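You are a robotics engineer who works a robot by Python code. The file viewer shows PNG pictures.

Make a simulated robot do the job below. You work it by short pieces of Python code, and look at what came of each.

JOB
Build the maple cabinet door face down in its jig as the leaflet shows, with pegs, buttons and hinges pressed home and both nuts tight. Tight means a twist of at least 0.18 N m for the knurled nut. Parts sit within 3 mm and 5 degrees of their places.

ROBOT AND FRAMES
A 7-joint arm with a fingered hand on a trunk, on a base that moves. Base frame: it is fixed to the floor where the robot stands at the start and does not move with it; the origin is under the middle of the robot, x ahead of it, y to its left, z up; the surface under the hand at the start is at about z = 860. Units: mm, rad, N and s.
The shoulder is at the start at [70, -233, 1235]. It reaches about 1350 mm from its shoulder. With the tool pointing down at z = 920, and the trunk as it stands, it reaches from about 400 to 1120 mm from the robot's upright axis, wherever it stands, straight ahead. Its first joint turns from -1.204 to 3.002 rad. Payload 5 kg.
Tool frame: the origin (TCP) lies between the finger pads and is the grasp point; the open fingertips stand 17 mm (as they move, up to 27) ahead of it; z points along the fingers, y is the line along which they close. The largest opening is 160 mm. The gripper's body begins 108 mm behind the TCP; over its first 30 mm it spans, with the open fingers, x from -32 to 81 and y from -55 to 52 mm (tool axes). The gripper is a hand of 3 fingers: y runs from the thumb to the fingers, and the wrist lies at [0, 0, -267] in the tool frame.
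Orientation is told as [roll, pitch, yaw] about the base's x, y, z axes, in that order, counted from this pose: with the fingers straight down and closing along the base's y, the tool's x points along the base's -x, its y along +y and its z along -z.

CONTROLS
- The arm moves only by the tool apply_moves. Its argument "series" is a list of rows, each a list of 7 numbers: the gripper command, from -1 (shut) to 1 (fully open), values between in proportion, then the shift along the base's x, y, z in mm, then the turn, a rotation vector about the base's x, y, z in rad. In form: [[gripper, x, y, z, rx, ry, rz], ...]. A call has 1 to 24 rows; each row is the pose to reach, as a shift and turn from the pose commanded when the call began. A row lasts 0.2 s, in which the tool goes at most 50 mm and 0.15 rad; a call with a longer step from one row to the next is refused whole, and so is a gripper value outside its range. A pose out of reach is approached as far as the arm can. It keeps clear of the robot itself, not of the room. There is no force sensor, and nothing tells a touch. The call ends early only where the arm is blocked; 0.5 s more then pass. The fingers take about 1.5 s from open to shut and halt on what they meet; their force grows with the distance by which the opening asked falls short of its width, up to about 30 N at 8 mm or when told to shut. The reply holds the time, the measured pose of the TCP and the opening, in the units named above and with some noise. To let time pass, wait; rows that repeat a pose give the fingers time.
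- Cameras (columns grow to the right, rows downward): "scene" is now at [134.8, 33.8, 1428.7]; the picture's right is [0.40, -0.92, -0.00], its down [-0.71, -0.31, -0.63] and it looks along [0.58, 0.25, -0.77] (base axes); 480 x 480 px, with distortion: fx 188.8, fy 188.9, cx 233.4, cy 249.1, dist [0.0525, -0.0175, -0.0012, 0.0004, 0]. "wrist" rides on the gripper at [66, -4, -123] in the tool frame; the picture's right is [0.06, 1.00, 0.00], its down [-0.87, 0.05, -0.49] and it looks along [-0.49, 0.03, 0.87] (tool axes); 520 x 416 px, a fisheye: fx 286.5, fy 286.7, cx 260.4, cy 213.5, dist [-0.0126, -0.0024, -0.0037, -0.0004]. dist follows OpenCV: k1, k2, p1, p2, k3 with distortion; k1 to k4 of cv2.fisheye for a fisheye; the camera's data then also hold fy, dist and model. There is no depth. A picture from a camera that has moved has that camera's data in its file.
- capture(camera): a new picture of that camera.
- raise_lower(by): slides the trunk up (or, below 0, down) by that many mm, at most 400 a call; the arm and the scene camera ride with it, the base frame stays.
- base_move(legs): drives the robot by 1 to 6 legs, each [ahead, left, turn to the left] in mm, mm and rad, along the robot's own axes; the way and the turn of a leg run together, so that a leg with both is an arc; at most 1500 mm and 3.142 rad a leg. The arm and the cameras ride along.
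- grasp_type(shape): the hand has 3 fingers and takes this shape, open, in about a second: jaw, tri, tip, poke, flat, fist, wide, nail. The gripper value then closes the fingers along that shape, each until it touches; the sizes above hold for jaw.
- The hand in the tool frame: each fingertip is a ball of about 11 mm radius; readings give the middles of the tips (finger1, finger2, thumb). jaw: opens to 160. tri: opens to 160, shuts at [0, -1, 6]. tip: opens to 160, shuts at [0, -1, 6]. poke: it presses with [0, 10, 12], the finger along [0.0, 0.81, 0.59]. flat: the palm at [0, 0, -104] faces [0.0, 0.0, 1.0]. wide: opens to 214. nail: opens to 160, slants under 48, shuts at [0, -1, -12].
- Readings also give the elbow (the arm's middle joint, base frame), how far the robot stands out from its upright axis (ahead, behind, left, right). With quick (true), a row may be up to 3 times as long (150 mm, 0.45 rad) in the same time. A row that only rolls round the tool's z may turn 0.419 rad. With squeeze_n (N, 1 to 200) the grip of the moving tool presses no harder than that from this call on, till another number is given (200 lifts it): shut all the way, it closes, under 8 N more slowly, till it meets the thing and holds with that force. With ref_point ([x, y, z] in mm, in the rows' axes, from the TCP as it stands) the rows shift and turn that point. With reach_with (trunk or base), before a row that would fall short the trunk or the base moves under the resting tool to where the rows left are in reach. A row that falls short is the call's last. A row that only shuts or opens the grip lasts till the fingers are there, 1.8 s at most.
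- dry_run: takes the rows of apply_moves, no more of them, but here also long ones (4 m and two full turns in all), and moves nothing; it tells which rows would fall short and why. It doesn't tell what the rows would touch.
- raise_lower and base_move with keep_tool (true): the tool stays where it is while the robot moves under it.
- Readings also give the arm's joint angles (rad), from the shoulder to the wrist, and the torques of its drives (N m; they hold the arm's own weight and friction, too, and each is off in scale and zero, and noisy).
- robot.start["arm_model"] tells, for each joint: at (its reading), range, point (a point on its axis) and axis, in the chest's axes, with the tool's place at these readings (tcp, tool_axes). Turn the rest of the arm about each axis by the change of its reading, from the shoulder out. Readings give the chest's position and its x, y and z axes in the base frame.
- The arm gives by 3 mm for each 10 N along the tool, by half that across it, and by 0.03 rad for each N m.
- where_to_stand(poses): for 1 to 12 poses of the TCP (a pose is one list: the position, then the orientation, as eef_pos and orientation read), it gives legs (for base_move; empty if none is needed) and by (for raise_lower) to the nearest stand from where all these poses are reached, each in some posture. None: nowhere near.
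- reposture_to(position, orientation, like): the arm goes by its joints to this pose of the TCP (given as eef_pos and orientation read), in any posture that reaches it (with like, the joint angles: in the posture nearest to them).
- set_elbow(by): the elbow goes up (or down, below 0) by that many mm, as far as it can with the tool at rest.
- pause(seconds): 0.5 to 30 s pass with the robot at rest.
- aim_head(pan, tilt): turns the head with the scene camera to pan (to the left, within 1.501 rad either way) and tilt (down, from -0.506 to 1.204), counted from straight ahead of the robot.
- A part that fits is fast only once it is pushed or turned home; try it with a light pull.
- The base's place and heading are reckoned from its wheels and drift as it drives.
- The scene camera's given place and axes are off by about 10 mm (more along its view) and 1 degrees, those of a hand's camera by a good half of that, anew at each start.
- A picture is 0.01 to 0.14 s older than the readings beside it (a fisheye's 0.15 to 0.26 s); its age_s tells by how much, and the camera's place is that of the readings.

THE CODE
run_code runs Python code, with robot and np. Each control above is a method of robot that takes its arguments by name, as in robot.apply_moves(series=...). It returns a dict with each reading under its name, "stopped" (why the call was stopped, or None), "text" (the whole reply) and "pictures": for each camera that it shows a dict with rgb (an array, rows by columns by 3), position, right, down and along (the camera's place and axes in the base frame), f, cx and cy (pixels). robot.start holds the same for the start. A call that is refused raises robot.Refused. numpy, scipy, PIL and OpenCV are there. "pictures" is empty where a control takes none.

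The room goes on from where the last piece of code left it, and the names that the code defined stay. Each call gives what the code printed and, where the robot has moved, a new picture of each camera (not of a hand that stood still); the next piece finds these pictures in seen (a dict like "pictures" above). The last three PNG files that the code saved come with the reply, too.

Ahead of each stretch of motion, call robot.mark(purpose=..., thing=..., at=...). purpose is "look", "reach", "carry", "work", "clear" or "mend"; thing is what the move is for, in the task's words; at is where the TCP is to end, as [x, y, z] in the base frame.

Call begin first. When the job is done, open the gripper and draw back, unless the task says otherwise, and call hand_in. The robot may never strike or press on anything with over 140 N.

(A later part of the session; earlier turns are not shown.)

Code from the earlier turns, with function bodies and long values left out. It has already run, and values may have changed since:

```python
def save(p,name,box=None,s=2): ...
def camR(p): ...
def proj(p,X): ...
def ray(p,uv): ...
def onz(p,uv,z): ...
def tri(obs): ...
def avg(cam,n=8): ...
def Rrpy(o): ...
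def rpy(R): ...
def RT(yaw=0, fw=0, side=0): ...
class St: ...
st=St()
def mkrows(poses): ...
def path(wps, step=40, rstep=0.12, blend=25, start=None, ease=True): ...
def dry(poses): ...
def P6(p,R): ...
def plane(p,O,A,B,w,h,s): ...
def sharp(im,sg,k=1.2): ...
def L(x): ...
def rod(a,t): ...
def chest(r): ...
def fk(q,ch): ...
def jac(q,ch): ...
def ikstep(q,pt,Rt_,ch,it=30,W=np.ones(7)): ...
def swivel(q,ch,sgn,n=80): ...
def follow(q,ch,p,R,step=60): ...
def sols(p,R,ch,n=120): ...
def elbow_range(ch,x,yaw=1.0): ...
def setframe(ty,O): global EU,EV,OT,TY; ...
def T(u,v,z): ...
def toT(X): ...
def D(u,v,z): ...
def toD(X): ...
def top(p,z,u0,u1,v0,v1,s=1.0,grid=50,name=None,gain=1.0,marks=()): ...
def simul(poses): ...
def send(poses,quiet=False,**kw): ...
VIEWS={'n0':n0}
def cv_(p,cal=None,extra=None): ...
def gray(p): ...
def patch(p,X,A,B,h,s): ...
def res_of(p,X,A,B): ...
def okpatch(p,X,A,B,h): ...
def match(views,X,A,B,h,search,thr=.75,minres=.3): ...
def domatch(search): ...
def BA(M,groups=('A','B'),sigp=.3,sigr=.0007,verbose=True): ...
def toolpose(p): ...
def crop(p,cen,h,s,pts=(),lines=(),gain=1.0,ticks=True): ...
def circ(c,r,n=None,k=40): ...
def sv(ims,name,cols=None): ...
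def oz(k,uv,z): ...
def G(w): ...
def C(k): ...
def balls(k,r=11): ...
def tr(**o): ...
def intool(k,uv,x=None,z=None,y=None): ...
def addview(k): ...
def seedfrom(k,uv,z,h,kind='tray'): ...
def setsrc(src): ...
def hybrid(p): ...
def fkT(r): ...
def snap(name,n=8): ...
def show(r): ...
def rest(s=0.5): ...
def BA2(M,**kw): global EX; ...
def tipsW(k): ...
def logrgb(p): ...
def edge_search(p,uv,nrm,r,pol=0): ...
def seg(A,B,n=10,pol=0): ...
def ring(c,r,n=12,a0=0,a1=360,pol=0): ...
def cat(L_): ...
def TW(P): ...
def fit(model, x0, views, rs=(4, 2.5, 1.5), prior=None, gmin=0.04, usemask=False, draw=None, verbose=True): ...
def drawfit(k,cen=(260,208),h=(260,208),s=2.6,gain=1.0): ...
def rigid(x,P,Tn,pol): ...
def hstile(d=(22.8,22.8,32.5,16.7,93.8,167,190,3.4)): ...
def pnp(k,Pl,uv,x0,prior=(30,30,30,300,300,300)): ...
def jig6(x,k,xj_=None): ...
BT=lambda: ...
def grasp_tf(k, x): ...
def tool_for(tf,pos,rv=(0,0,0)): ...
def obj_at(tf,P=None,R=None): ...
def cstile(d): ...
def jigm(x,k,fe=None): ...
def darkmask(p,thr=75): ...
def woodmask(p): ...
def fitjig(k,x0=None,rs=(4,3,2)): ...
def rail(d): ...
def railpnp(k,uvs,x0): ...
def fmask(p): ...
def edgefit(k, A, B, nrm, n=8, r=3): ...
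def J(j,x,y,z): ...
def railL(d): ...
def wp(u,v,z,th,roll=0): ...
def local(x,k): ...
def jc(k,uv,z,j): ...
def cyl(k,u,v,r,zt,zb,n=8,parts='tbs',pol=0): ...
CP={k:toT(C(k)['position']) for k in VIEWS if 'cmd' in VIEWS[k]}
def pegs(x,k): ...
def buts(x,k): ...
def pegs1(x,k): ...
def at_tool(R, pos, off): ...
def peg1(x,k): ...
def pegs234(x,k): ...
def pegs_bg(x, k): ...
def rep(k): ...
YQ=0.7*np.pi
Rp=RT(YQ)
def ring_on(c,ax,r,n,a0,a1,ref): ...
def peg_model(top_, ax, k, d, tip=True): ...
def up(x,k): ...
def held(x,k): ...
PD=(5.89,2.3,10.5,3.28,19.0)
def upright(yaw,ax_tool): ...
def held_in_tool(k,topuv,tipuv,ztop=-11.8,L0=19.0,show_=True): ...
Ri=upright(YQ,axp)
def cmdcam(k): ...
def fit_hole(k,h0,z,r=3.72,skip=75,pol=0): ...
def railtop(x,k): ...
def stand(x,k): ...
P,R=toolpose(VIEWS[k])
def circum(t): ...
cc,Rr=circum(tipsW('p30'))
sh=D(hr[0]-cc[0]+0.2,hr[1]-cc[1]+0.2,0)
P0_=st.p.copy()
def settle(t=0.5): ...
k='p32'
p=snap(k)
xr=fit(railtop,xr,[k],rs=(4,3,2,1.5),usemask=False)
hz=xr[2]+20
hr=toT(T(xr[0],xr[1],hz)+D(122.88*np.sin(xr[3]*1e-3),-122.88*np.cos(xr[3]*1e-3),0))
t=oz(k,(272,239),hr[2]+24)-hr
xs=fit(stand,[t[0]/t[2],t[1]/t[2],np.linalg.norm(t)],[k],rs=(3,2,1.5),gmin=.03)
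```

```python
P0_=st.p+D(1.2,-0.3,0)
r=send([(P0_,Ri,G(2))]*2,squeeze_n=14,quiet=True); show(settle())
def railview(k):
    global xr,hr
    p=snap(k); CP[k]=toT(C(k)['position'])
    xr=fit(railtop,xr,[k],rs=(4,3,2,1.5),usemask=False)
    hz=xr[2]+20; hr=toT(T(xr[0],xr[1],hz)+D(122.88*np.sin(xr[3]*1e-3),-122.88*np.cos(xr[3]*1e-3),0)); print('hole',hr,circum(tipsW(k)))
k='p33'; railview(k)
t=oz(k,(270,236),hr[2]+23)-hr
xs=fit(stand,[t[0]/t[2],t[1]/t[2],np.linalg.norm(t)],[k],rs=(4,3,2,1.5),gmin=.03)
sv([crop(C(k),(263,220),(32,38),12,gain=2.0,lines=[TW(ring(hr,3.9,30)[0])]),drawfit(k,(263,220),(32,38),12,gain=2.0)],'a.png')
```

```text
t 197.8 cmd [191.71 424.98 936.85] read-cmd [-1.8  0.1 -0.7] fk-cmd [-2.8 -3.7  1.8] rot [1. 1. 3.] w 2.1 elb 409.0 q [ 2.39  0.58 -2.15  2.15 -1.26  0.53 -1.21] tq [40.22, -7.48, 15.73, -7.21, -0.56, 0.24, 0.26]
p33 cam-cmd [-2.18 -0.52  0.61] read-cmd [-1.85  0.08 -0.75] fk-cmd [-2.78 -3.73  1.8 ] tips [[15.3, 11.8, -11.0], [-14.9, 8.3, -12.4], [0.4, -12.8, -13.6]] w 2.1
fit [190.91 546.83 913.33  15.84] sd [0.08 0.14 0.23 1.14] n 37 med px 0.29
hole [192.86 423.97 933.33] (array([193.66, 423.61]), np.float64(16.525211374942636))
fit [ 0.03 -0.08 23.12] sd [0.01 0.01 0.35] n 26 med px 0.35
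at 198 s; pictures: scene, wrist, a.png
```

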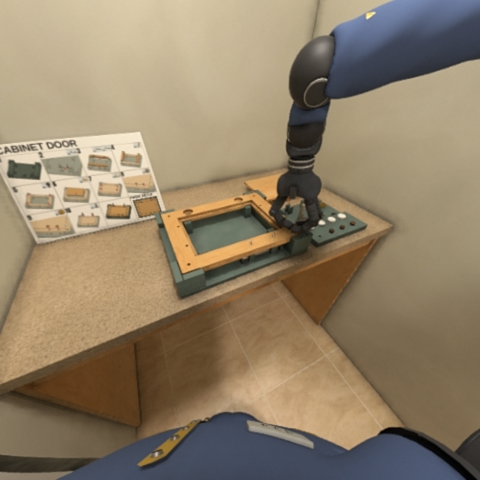

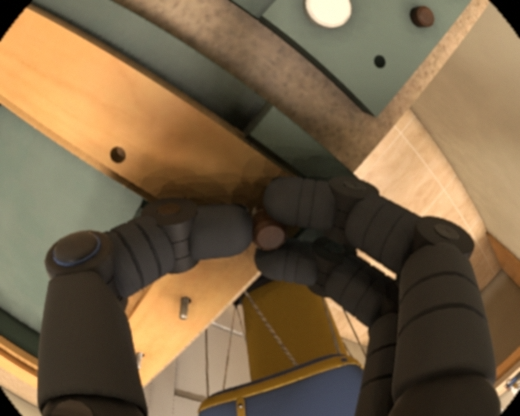

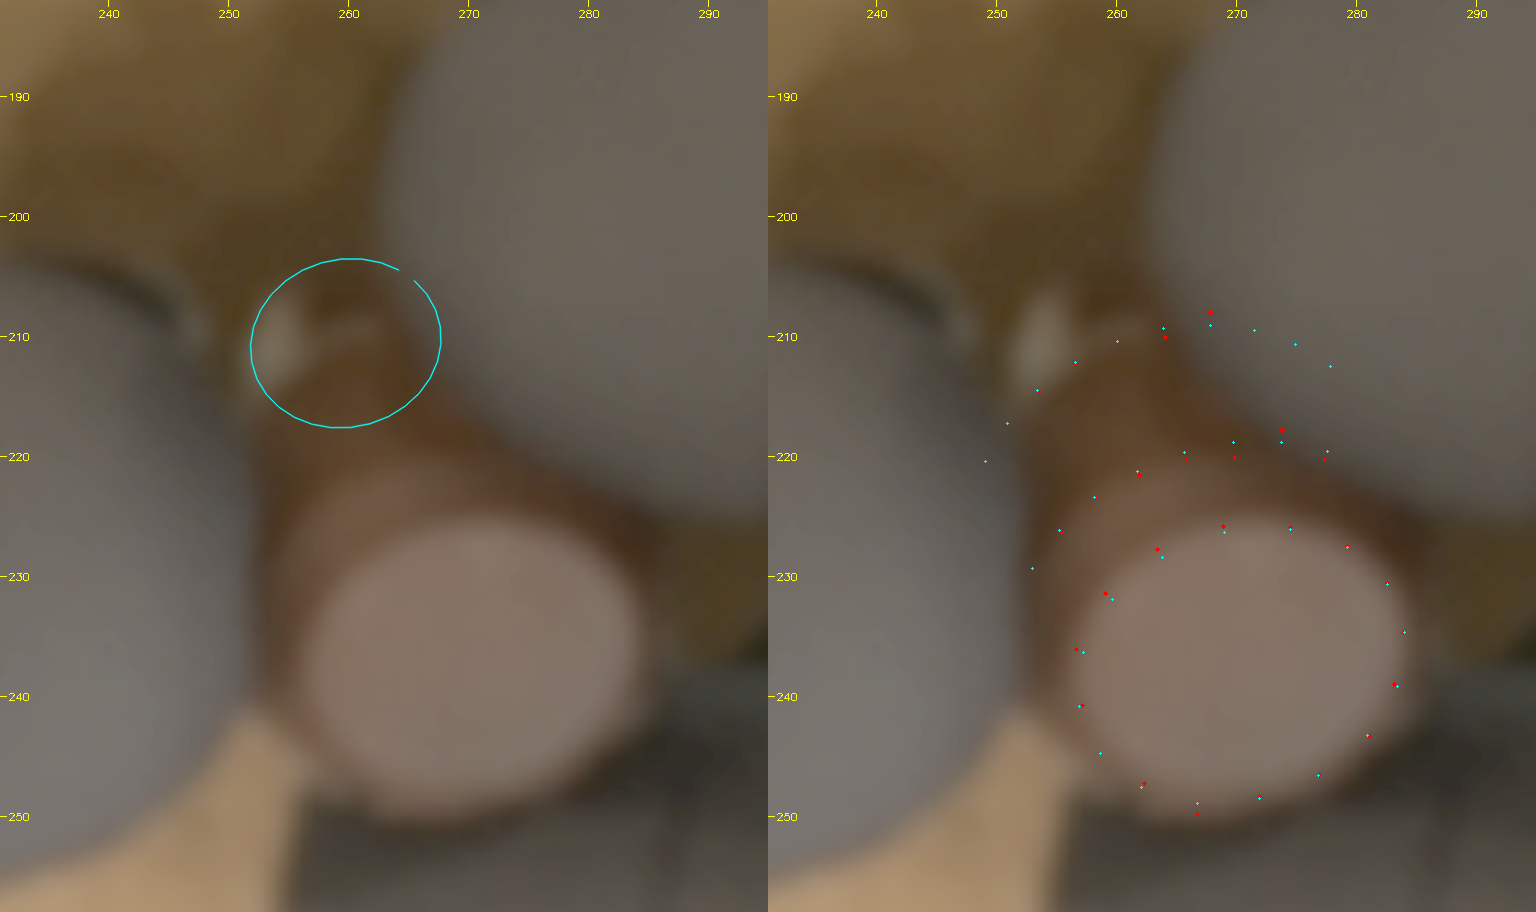

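```python
robot.mark(purpose='work',thing='first peg',at=L(st.p-[0,0,12]))
P0_=st.p+D(-0.5,0.5,0)
r=send([(P0_-[0,0,d],Ri,G(2)) for d in (2.5,5)],quiet=True); show(settle())
k='p34'; railview(k)
t=oz(k,(270,236),hr[2]+19)-hr
sv([crop(C(kk),(263,220),(32,38),12,gain=2.0,lines=[TW(ring(hr,3.9,30)[0])] if kk==k else ()) for kk in ('p33',k)],'a.png')
```

```text
t 199.1 cmd [191.21 425.48 931.85] read-cmd [ 0.7 -0.7  2.4] fk-cmd [-1.8 -3.6  3.2] rot [1. 1. 3.] w 1.9 elb 409.0 q [ 2.38  0.58 -2.15  2.15 -1.26  0.53 -1.21] tq [37.93, -7.65, 14.3, -6.38, -0.47, 0.22, 0.25]
p34 cam-cmd [-1.57 -0.71  1.33] read-cmd [ 0.67 -0.72  2.35] fk-cmd [-1.82 -3.58  3.23] tips [[15.0, 10.4, -11.6], [-15.3, 9.5, -12.1], [0.3, -12.0, -14.4]] w 1.9
fit [190.37 545.02 911.68  17.74] sd [0.07 0.12 0.18 0.92] n 37 med px 0.16
hole [192.55 422.16 931.68] (array([192.66, 423.21]), np.float64(16.249463513829948))
at 199 s; pictures: scene, wrist, a.png
```

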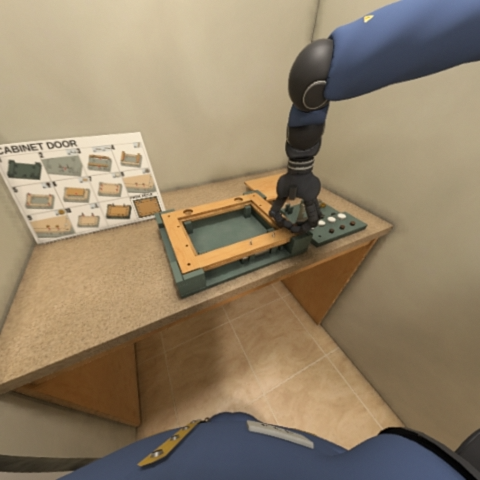

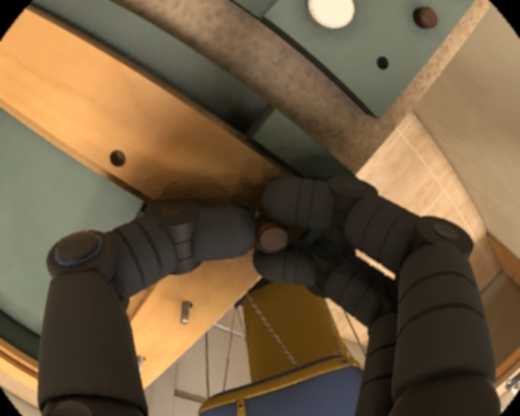

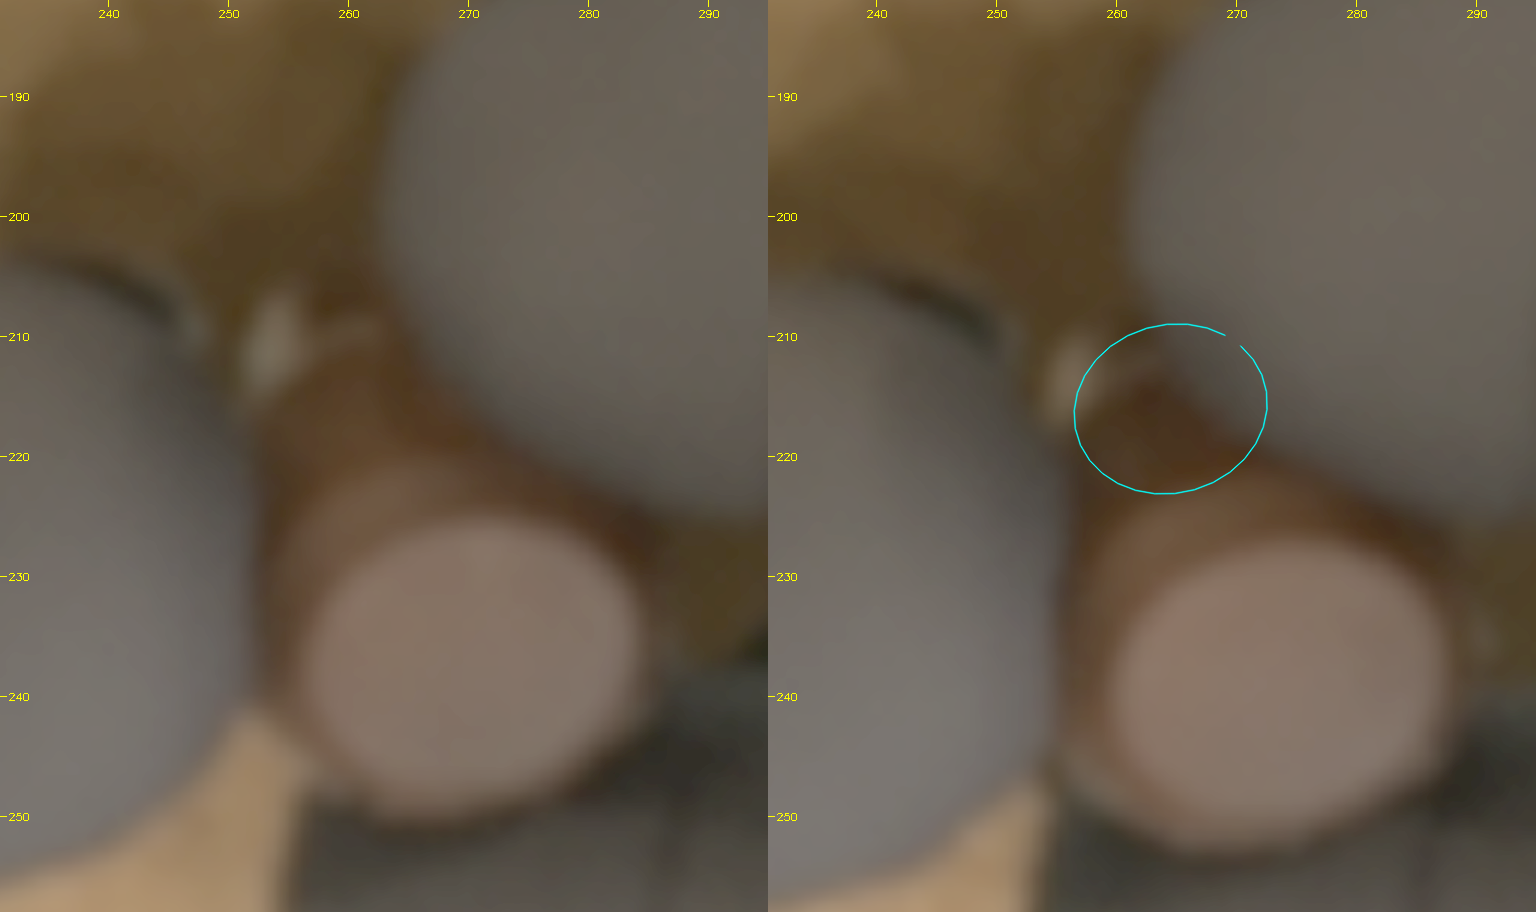

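```python
P0_=st.p.copy()
r=send([(P0_-[0,0,d],Ri,G(2)) for d in (2,4)],quiet=True); show(settle())
k='p35'; railview(k)
sv([crop(C(kk),(263,225),(32,38),12,gain=2.0,lines=[TW(ring(hr,3.9,30)[0])] if kk==k else ()) for kk in ('p34',k)],'a.png')
```

```text
t 200.2 cmd [191.21 425.48 927.85] read-cmd [-0.4  0.4  3.9] fk-cmd [-2.2 -2.5  4.9] rot [ 3. -0.  3.] w 1.8 elb 407.0 q [ 2.38  0.58 -2.15  2.15 -1.26  0.52 -1.21] tq [35.47, -7.49, 12.26, -4.69, -0.55, 0.37, 0.21]
p35 cam-cmd [-0.49  0.5   3.13] read-cmd [-0.41  0.41  3.85] fk-cmd [-2.16 -2.47  4.95] tips [[15.0, 10.4, -11.6], [-15.3, 9.5, -12.1], [0.6, -11.0, -15.2]] w 1.8
fit [190.98 544.39 909.55  17.02] sd [0.07 0.1  0.17 0.98] n 34 med px 0.13
hole [193.07 421.53 929.55] (array([193.04, 422.63]), np.float64(16.021028511076995))
at 200 s; pictures: scene, wrist, a.png
```

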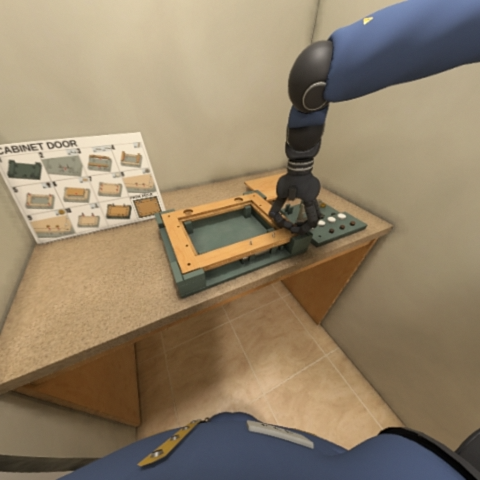

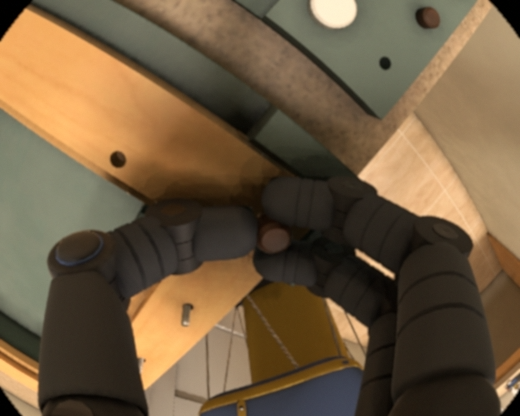

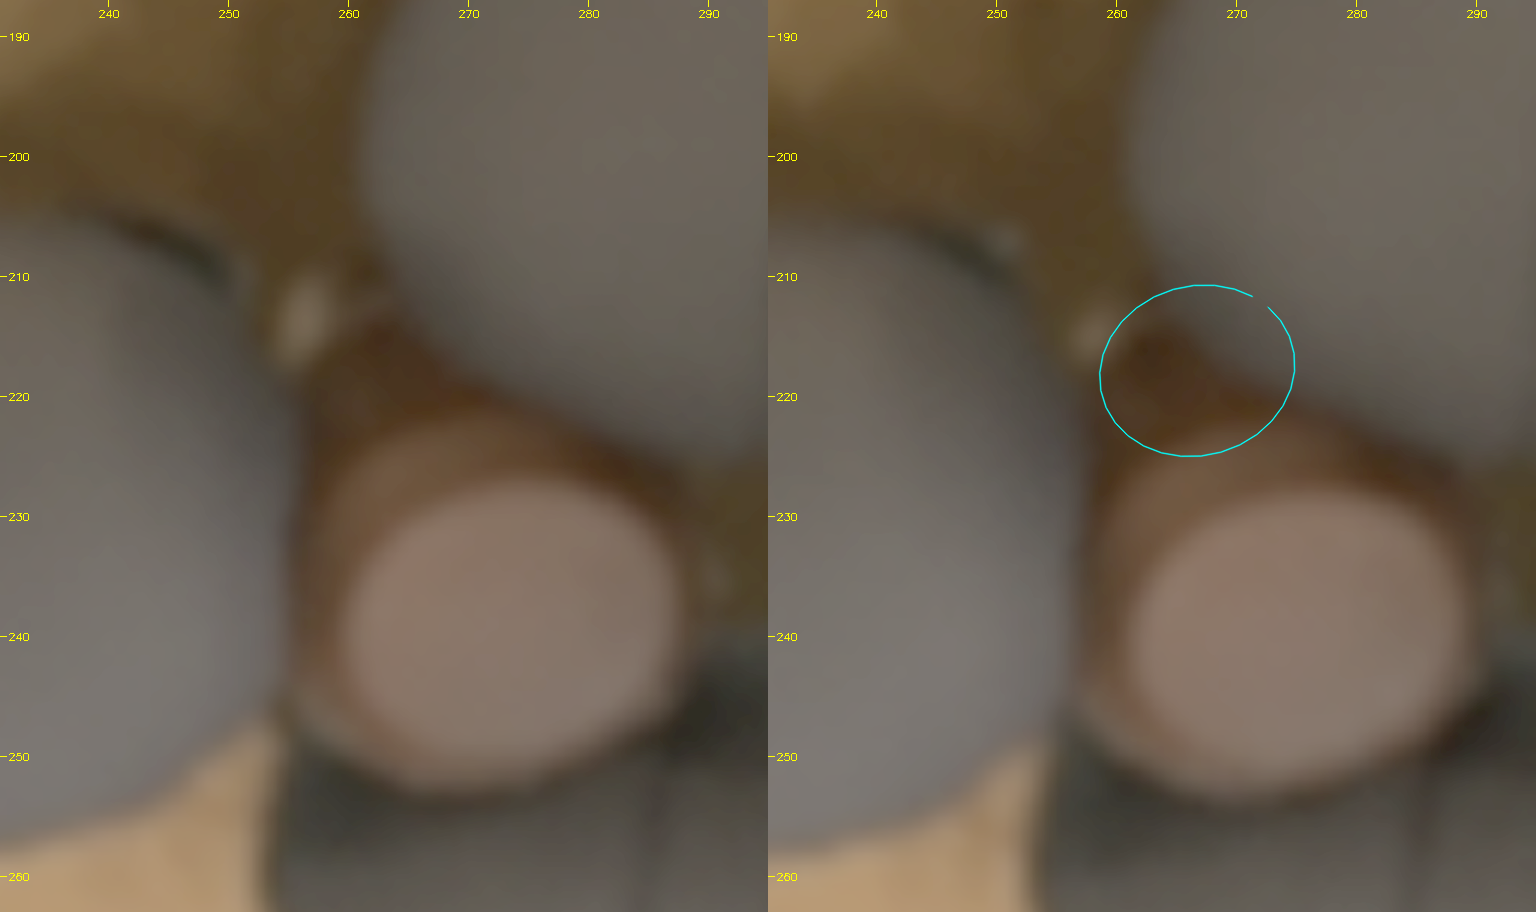

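```python
hole1=np.array([192.7,422.8,933.0])
robot.mark(purpose='work',thing='first peg',at=L(T(203,408,943)))
Rt=Ri
th=np.array([0,-19.0,-13.5])   # thumb centre at opening 15
Pt=T(*hole1)+[0,0,20+11.8+5]-Rt@(th+[0,-0.8,0]); print(toT(Pt))
P0_=st.p.copy()
r=send([(P0_+[0,0,5],Ri,G(15))],squeeze_n=200,quiet=True)
r=send(path([(np.r_[P0_[:2],Pt[2]+2],Rt,G(15)),(Pt,None,None)],step=12,blend=5),quiet=True); show(settle())
k='p36'; railview(k)
sv([crop(C(k),(240,215),(50,45),9,gain=2.0,lines=[TW(ring(hr,3.9,30)[0]),TW(ring(hr+[0,0,20],5.9,30)[0])]+balls(k))],'a.png')
print(tipsW(k))
```

```text
[205.33 405.76 958.65]
t 203.1 cmd [205.33 405.76 958.65] read-cmd [ 0.4 -1.9  1.3] fk-cmd [-2.2 -3.8  2.8] rot [1. 1. 3.] w 15.2 elb 417.0 q [ 2.44  0.62 -2.16  2.17 -1.3   0.56 -1.24] tq [37.08, -10.58, 15.22, -7.57, -0.43, 0.27, 0.24]
p36 cam-cmd [-0.97 -0.8   0.16] read-cmd [ 0.36 -1.91  1.25] fk-cmd [-2.21 -3.81  2.8 ] tips [[15.3, 18.0, -11.7], [-14.8, 17.8, -11.9], [0.1, -19.5, -13.6]] w 15.2
fit [190.79 546.46 912.23  23.  ] sd [0.11 0.14 0.25 1.23] n 34 med px 0.17
hole [193.61 423.61 932.23] (array([205.92, 405.2 ]), np.float64(21.713554703991136))
[[227.28 401.29 972.55]
 [202.85 383.7  972.25]
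 [192.92 422.59 969.96]]
at 203 s; pictures: scene, wrist, a.png
```

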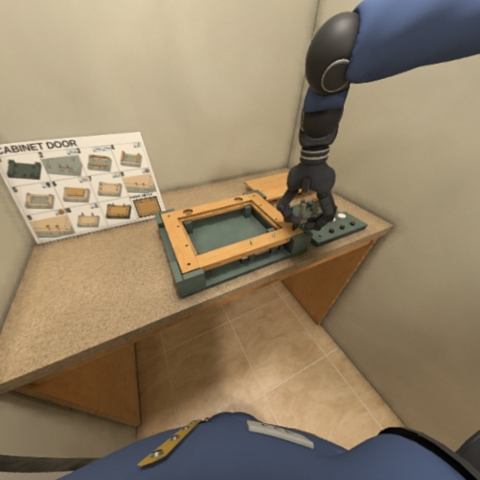

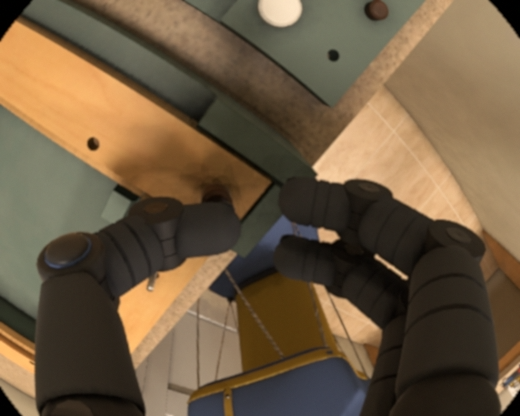

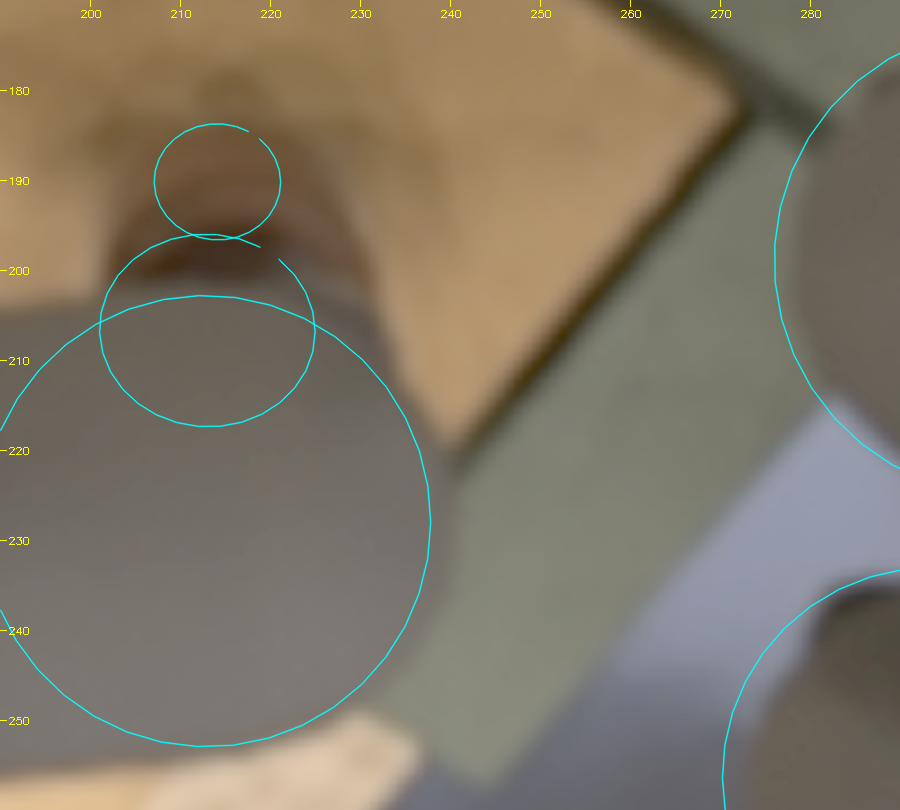

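```python
P0_=st.p+Rt@np.array([0,1.3,0])
r=send([(P0_-[0,0,d],Rt,G(15)) for d in (4,7,10,13)],quiet=True); show(settle())
k='p37'; railview(k)
sv([crop(C(k),(240,215),(50,45),9,gain=2.0,lines=[TW(ring(hr,3.9,30)[0]),TW(ring(hr,7.95,30)[0])]+balls(k))],'a.png')
print(tipsW(k), 'thumb centre over wood',tipsW(k)[2,2]-hr[2])
```

```text
t 204.6 cmd [206.08 404.71 945.8 ] read-cmd [-0.8 -0.6  4.3] fk-cmd [-2.2 -3.   6.8] rot [6. 3. 4.] w 16.1 elb 422.0 q [ 2.42  0.63 -2.16  2.18 -1.29  0.55 -1.23] tq [32.76, -9.32, 11.52, -5.16, -0.62, 0.19, 0.19]
p37 cam-cmd [-0.79 -0.92  4.51] read-cmd [-0.84 -0.61  4.3 ] fk-cmd [-2.23 -2.98  6.81] tips [[15.3, 18.0, -11.7], [-14.8, 17.8, -11.9], [0.4, -19.2, -13.8]] w 16.1
fit [194.28 546.15 919.83  19.65] sd [0.12 0.16 0.26 1.25] n 25 med px 0.15
hole [196.7  423.3  939.83] (array([206.81, 403.97]), np.float64(21.602721789561226))
[[228.09 400.23 959.61]
 [203.7  382.59 959.3 ]
 [194.08 421.42 957.46]] thumb centre over wood 17.624162467640986
at 205 s; pictures: scene, wrist, a.png
```

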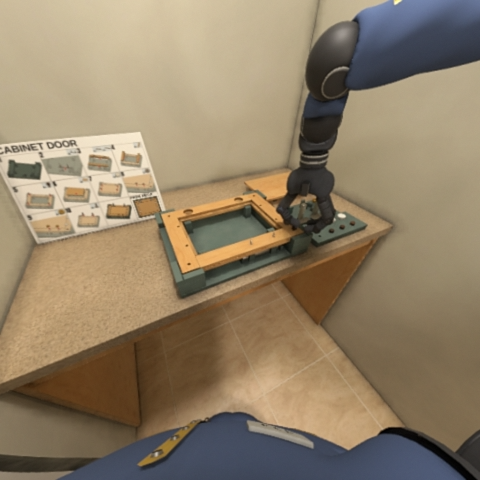

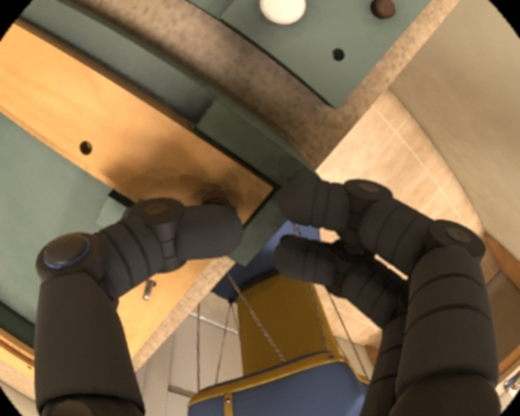

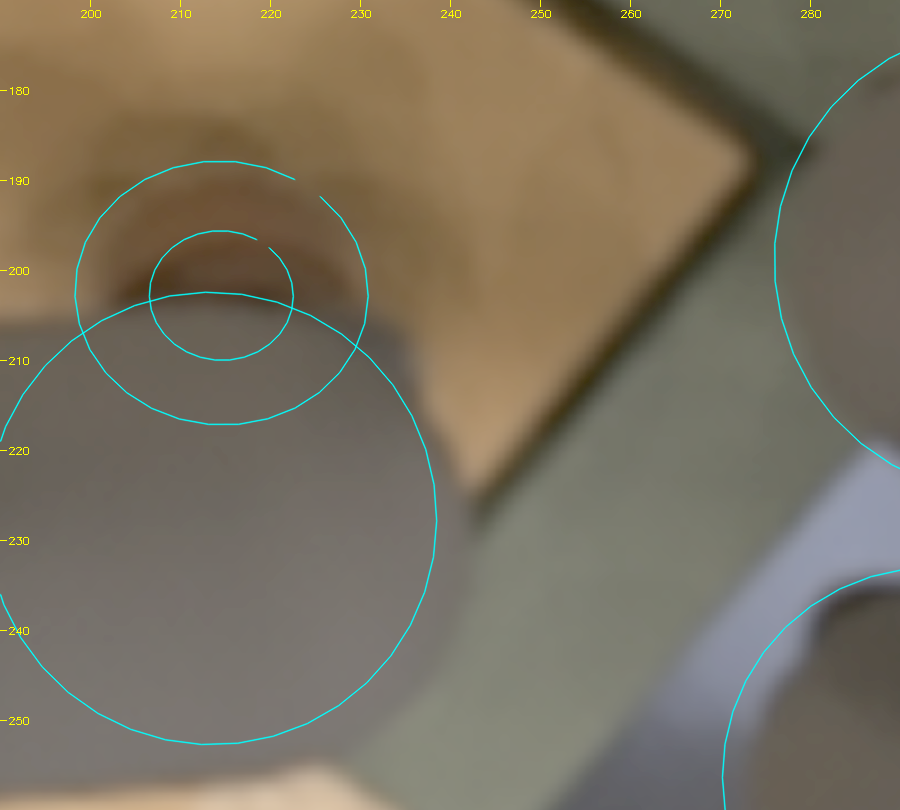

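```python
P0_=st.p.copy()
r=send([(P0_-[0,0,d],Rt,G(15)) for d in (3,6,8)],quiet=True); show(settle())
k='p38'; p=snap(k); CP[k]=toT(C(k)['position'])
def railtop2(x,k):
    S=[seg((22.57,-140,20),(22.57,110,20),24),seg((-22.57,-70,20),(-22.57,90,20),16),ring((-14.63,50.11,20),3.52,10),ring((-14.63,-50.11,20),3.52,10),seg((2,-145.47,20),(21,-145.47,20),6)]
    return rigid([x[0],x[1],x[2],0,0,x[3]],*cat(S))
for kk in ('p36','p37','p38'):
    d=toD(np.array(VIEWS[kk]['read']['eef_pos'])-VIEWS[kk]['cmd'][0])[2]
    xr=fit(railtop2,[190.7,545.8,913.2-d,17],[kk],rs=(5,4,3,2,1.5),usemask=False,prior=[2,2,2,3])
    hz=xr[2]+20; hr=toT(T(xr[0],xr[1],hz)+D(122.88*np.sin(xr[3]*1e-3),-122.88*np.cos(xr[3]*1e-3),0))
    print(kk,hr,'thumb',tipsW(kk)[2],'centre over wood',tipsW(kk)[2,2]-hr[2])
sv([crop(C(k),(240,215),(50,45),9,gain=2.0,lines=[TW(ring(hr,7.95,30)[0])]+balls(k)),drawfit(k,(150,130),(150,130),3)],'a.png')
```

```text
t 206.0 cmd [206.08 404.71 937.8 ] read-cmd [-0.4 -0.6  8.3] fk-cmd [-1.3 -1.7  7.7] rot [10.  4.  6.] w 16.2 elb 423.0 q [ 2.41  0.63 -2.16  2.18 -1.28  0.53 -1.23] tq [29.1, -9.08, 8.49, -4.97, -1.2, -0.29, 0.22]
p38 cam-cmd [-1.44  1.16  6.7 ] read-cmd [-0.4  -0.55  8.3 ] fk-cmd [-1.33 -1.65  7.71] tips [[15.3, 18.0, -11.7], [-14.8, 17.8, -11.9], [0.4, -19.2, -13.8]] w 16.2
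fit [190.93 546.26 912.51  21.16] sd [0.08 0.09 0.18 0.78] n 42 med px 0.07
p36 [193.53 423.41 932.51] thumb [192.92 422.59 969.96] centre over wood 37.44371724730763
fit [191.45 545.75 908.86  22.41] sd [0.07 0.07 0.15 0.75] n 41 med px 0.06
p37 [194.21 422.9  928.86] thumb [194.08 421.42 957.46] centre over wood 28.597041007133498
fit [191.41 544.31 906.61  21.85] sd [0.08 0.08 0.16 0.81] n 39 med px 0.09
p38 [194.1  421.46 926.61] thumb [194.07 421.35 949.55] centre over wood 22.938823059164633
at 206 s; pictures: scene, wrist, a.png
```

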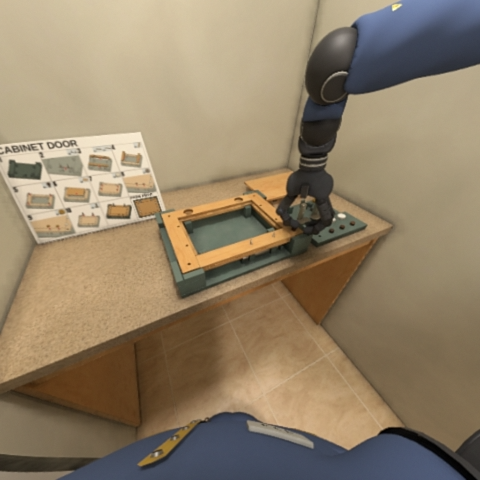

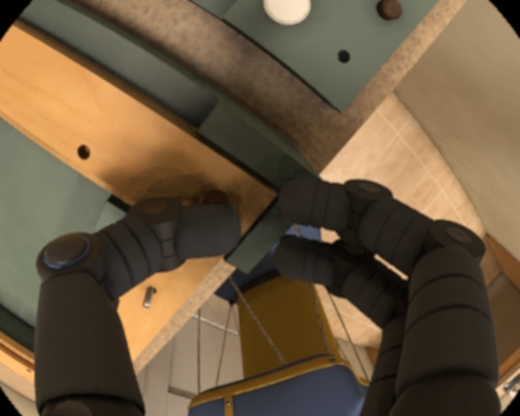

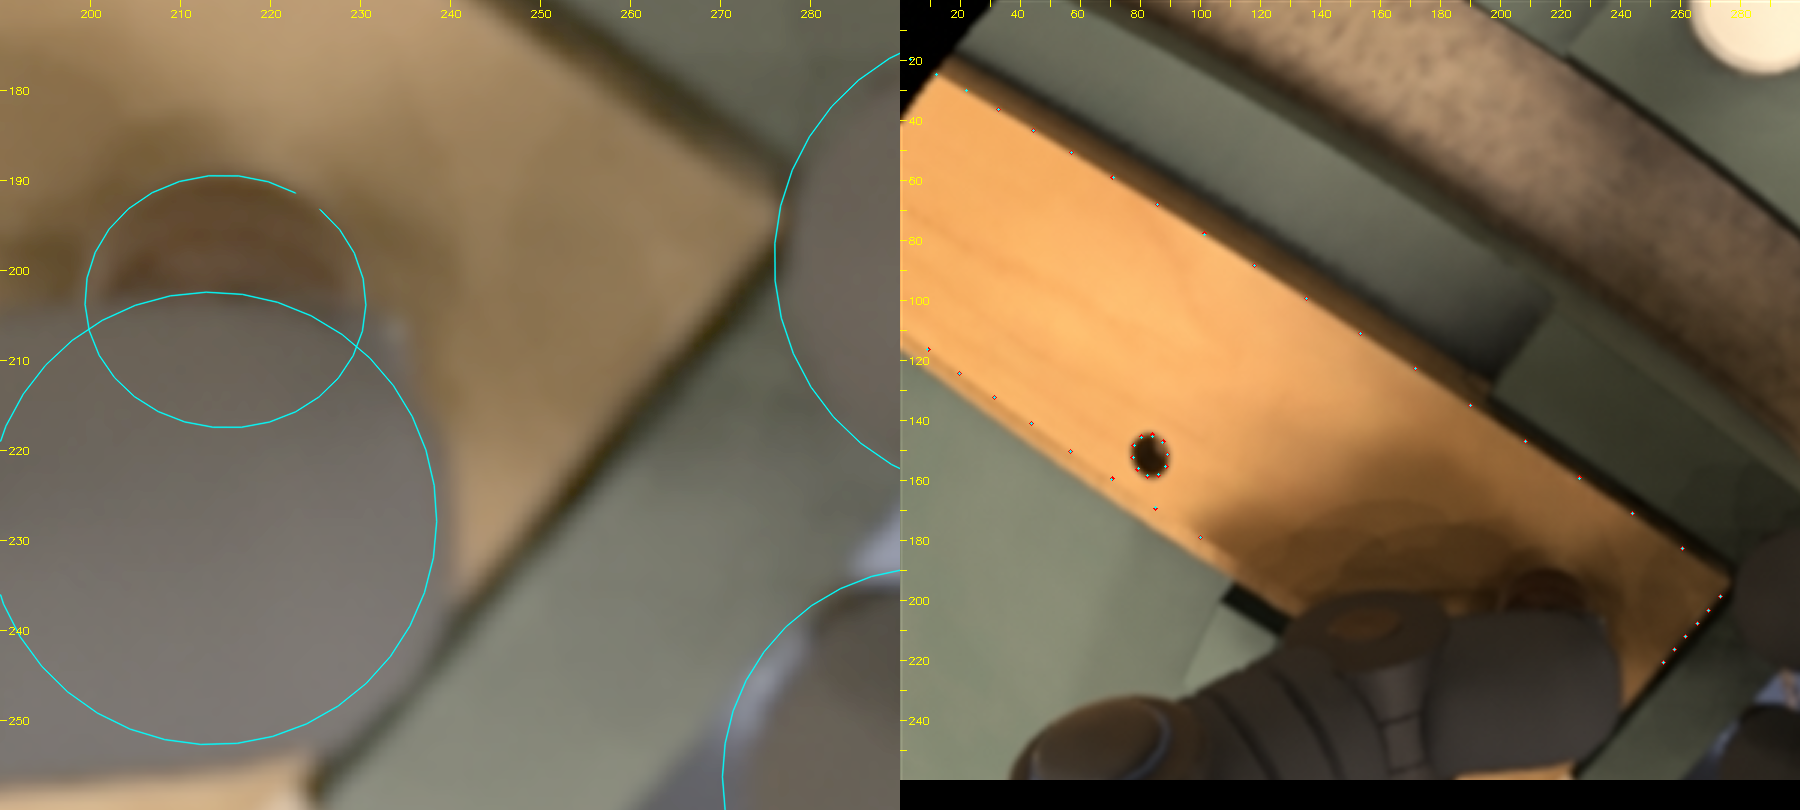

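```python
P0_=st.p.copy()
r=send([(P0_-[0,0,d],Rt,G(15)) for d in (3,6)],quiet=True); show(settle())
k='p39'; p=snap(k); CP[k]=toT(C(k)['position'])
for kk in ('p39',):
    d=toD(np.array(VIEWS[kk]['read']['eef_pos'])-VIEWS[kk]['cmd'][0])[2]
    xr=fit(railtop2,[191.2,544.5,913.2-d+1,20],[kk],rs=(5,4,3,2,1.5),usemask=False,prior=[2,2,2,3])
    hz=xr[2]+20; hr=toT(T(xr[0],xr[1],hz)+D(122.88*np.sin(xr[3]*1e-3),-122.88*np.cos(xr[3]*1e-3),0))
    print(kk,hr,'thumb',tipsW(kk)[2],'centre over wood',tipsW(kk)[2,2]-hr[2])
sv([crop(C(kk),(240,215),(50,45),9,gain=2.0,lines=[TW(ring(hr,7.95,30)[0])] if kk==k else ()) for kk in ('p38',k)],'a.png')
```

```text
t 207.4 cmd [206.08 404.71 931.8 ] read-cmd [-2.7  1.6 11.5] fk-cmd [-1.9  0.1 12.4] rot [19. 10.  4.] w 16.7 elb 420.0 q [ 2.42  0.63 -2.17  2.18 -1.27  0.53 -1.23] tq [22.72, -9.61, 4.88, -1.16, -0.71, 0.13, 0.16]
p39 cam-cmd [-2.93  1.95 10.52] read-cmd [-2.69  1.64 11.5 ] fk-cmd [-1.94  0.09 12.45] tips [[15.3, 18.0, -11.7], [-14.8, 17.8, -11.9], [0.4, -17.8, -14.7]] w 16.7
fit [192.79 543.08 902.25  22.25] sd [0.08 0.08 0.16 0.74] n 39 med px 0.08
p39 [195.53 420.23 922.25] thumb [194.9  420.19 944.78] centre over wood 22.52399458671664
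at 207 s; pictures: scene, wrist, a.png
```

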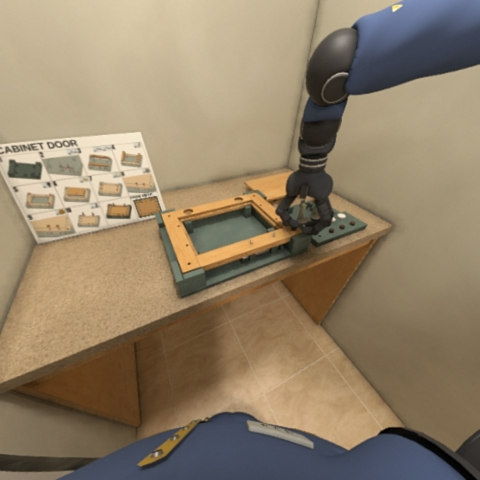

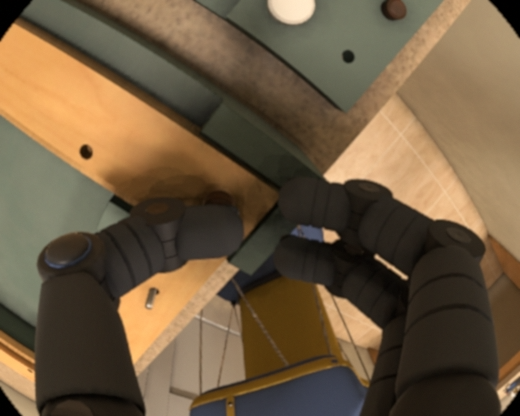

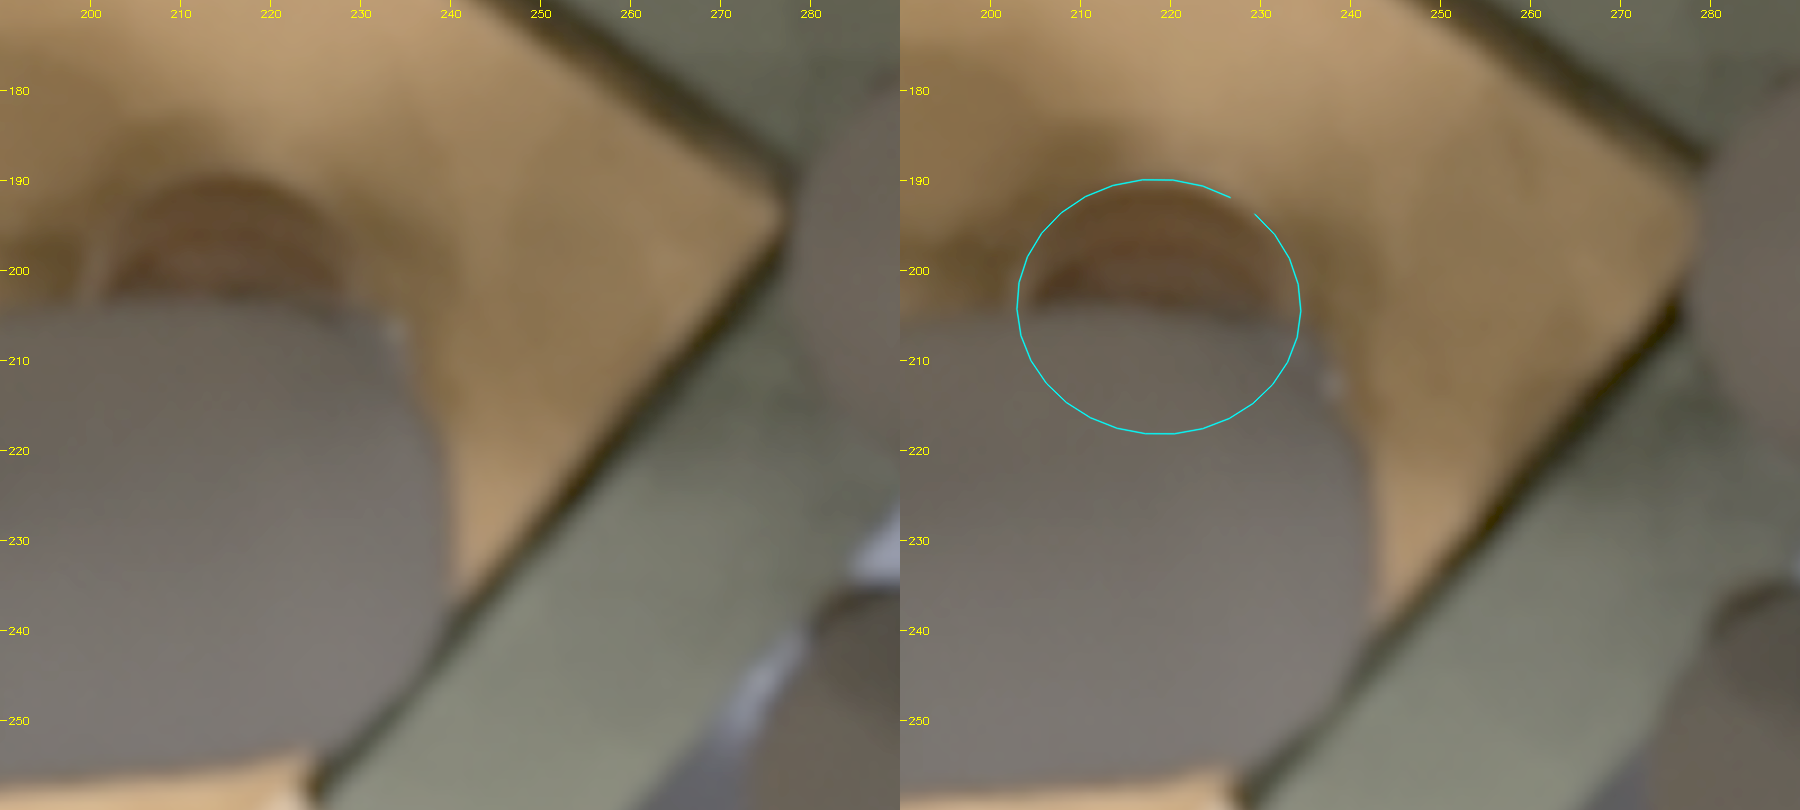

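```python
PEG=[np.array([306.0+50*i,407.7+.82*i]) for i in range(4)]
def find_top(k,c0,z,r=5.89):
    # flat top of a peg, as a ring at height z
    CP[k]=toT(C(k)['position'])
    return fit(lambda x,k: peg_model(np.array([x[0],x[1],z]),np.array([0,0,1.]),k,PD,tip=False),c0,[k],rs=(5,4,3,2,1.5),gmin=.03)
def ease(ps,n=2):
    # end a path with small steps, so that the picture taken at its end is not stale
    a=ps[-2] if len(ps)>1 else (st.p,st.R,st.g); b=ps[-1]
    return ps[:-1]+[(b[0]+(a[0]-b[0])*f,b[1],b[2]) for f in (0.12,)]+[b]
def to_peg(i,lift,name):
    P1=at_tool(Rp,(*PEG[i],885.0),(7.2,-0.3,0))
    robot.mark(purpose='reach',thing=name,at=L(P1-[0,0,5.6]))
    hi=max(975,0)
    a=st.p+[0,0,lift]; far=np.linalg.norm((P1-st.p)[:2])
    b=np.r_[P1[:2],955]
    mid=[(T(255,412,975),Rp,G(17))] if far>200 else []
    ps=path([(a,None,G(17))]+mid+[(b,Rp,G(17)),(P1+[0,0,12],None,None)],step=38,blend=22)
    ps+=[(P1+[0,0,3],Rp,G(17)),(P1,Rp,G(17))]
    print([toT(p[0]).round(0).tolist() for p in ps])
    send(ps,quiet=True,squeeze_n=200); show(settle()); return P1
Rp=RT(YQ)
robot.mark(purpose='clear',thing='first peg',at=L(st.p+[0,0,40]))
P1=to_peg(1,42,'second peg')
k='q1'; p=snap(k)
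c=find_top(k,PEG[1],891.2); P,R=toolpose(VIEWS[k]); q=R.T@(T(c[0],c[1],891.2)-P); print('peg in tool',q)
sv([drawfit(k,(260,210),(50,50),8,gain=2.0)],'a.png')
```

```text
[[206.0, 405.0, 949.0], [218.0, 405.0, 971.0], [251.0, 405.0, 968.0], [286.0, 404.0, 963.0], [321.0, 404.0, 959.0], [347.0, 404.0, 947.0], [350.0, 404.0, 915.0], [350.0, 404.0, 897.0], [350.0, 404.0, 888.0], [350.0, 404.0, 885.0]]
t 210.2 cmd [350.35 404.05 885.  ] read-cmd [0.9 0.9 0.8] fk-cmd [-2.2 -2.   2.6] rot [ 0. -2.  4.] w 17.8 elb 496.0 q [ 2.38  0.85 -2.32  2.07 -1.26  0.39 -1.54] tq [37.32, -17.09, 17.51, -5.74, -0.02, 0.14, 0.17]
q1 cam-cmd [-0.42  0.29  1.24] read-cmd [0.87 0.88 0.8 ] fk-cmd [-2.21 -1.96  2.61] tips [[15.3, 17.7, -11.3], [-14.8, 19.2, -11.8], [0.3, -20.1, -12.5]] w 17.8
fit [354.62 407.96] sd [0.06 0.08] n 32 med px 0.56
peg in tool [ 5.77 -0.62 -6.19]
at 210 s; pictures: scene, wrist, a.png
```

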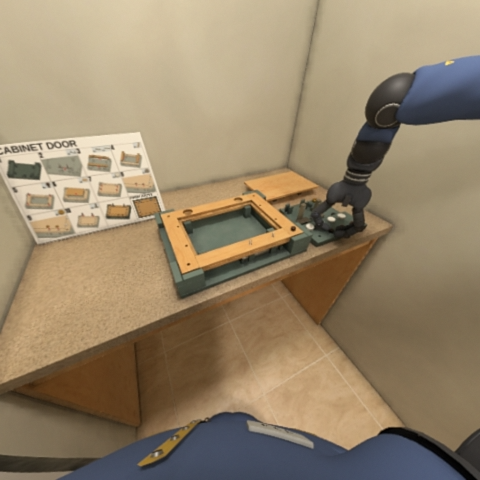

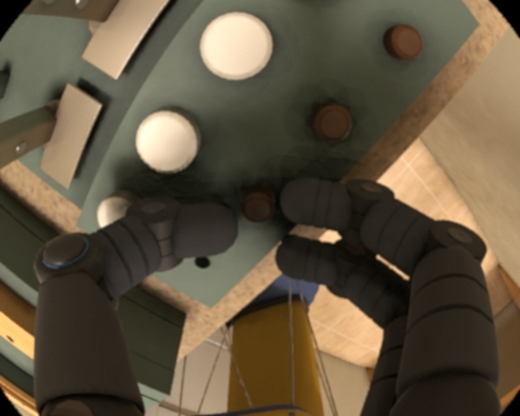

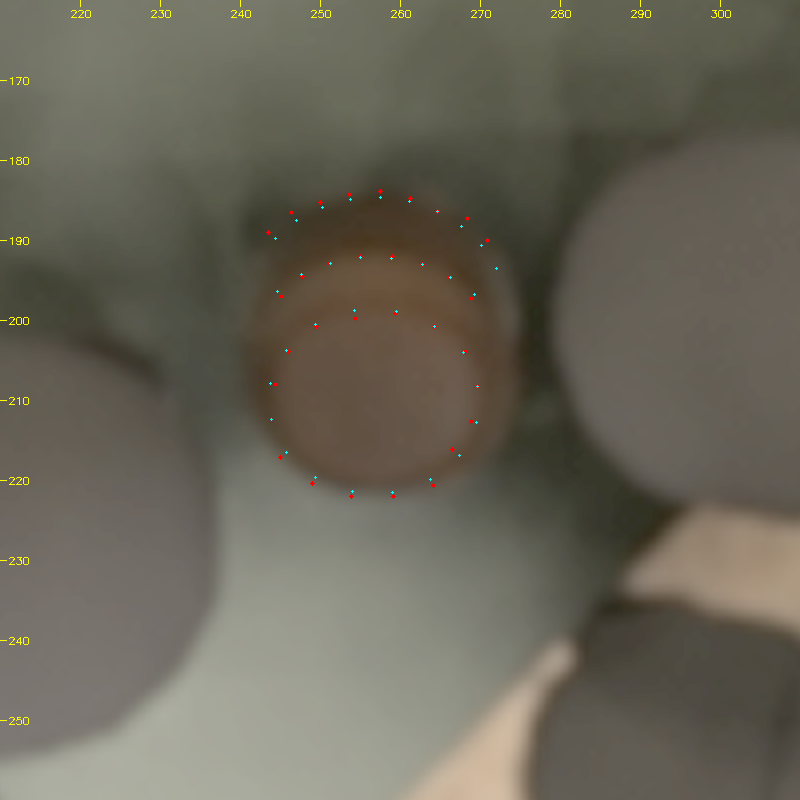

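```python
def pinch_peg(q,name,dest,tag,tgt=(7.0,-0.3)):
    P1=st.p+Rp@np.array([q[0]-tgt[0],q[1]-tgt[1],0]); P1[2]=879.4
    send([(P1,Rp,G(17))],quiet=True)
    send([(P1,Rp,G(8.5))]*3,squeeze_n=8)
    robot.mark(purpose='carry',thing=name,at=L(dest))
    P1=P1+Rp@np.array([0,-0.8,0])
    send([(P1+[0,0,d],Rp,G(8.5)) for d in (4,10,18,27,38,50)])
    p=snap(tag); sv([crop(C(tag),(260,200),(50,50),8,gain=2.0)],'a.png')
pinch_peg(q,'second peg',T(184,665,935),'q2')
```

```text
t 212.0 cmd [349.17 403.58 879.4 ] read-cmd [-0.4  0.5  0. ] fk-cmd [-3.3 -2.1  3.5] rot [ 0. -2.  4.] w 9.9 elb 497.0 q [ 2.38  0.86 -2.32  2.08 -1.25  0.38 -1.54] tq [36.66, -17.5, 17.08, -5.36, -0.2, 0.22, 0.15]
t 213.7 cmd [348.7  404.23 929.4 ] read-cmd [-0.9  0.2  1. ] fk-cmd [-1.8 -3.3  2.6] rot [ 0. -2.  4.] w 8.4 elb 485.0 q [ 2.45  0.84 -2.31  2.05 -1.3   0.46 -1.56] tq [35.47, -18.25, 16.96, -6.6, -0.09, 0.27, 0.15]
q2 cam-cmd [-1.39 -1.17  1.83] read-cmd [-0.93  0.23  1.  ] fk-cmd [-1.76 -3.26  2.58] tips [[15.1, 14.9, -10.9], [-14.9, 13.2, -11.1], [-0.2, -16.4, -13.6]] w 8.4
at 214 s; pictures: scene, wrist, a.png
```

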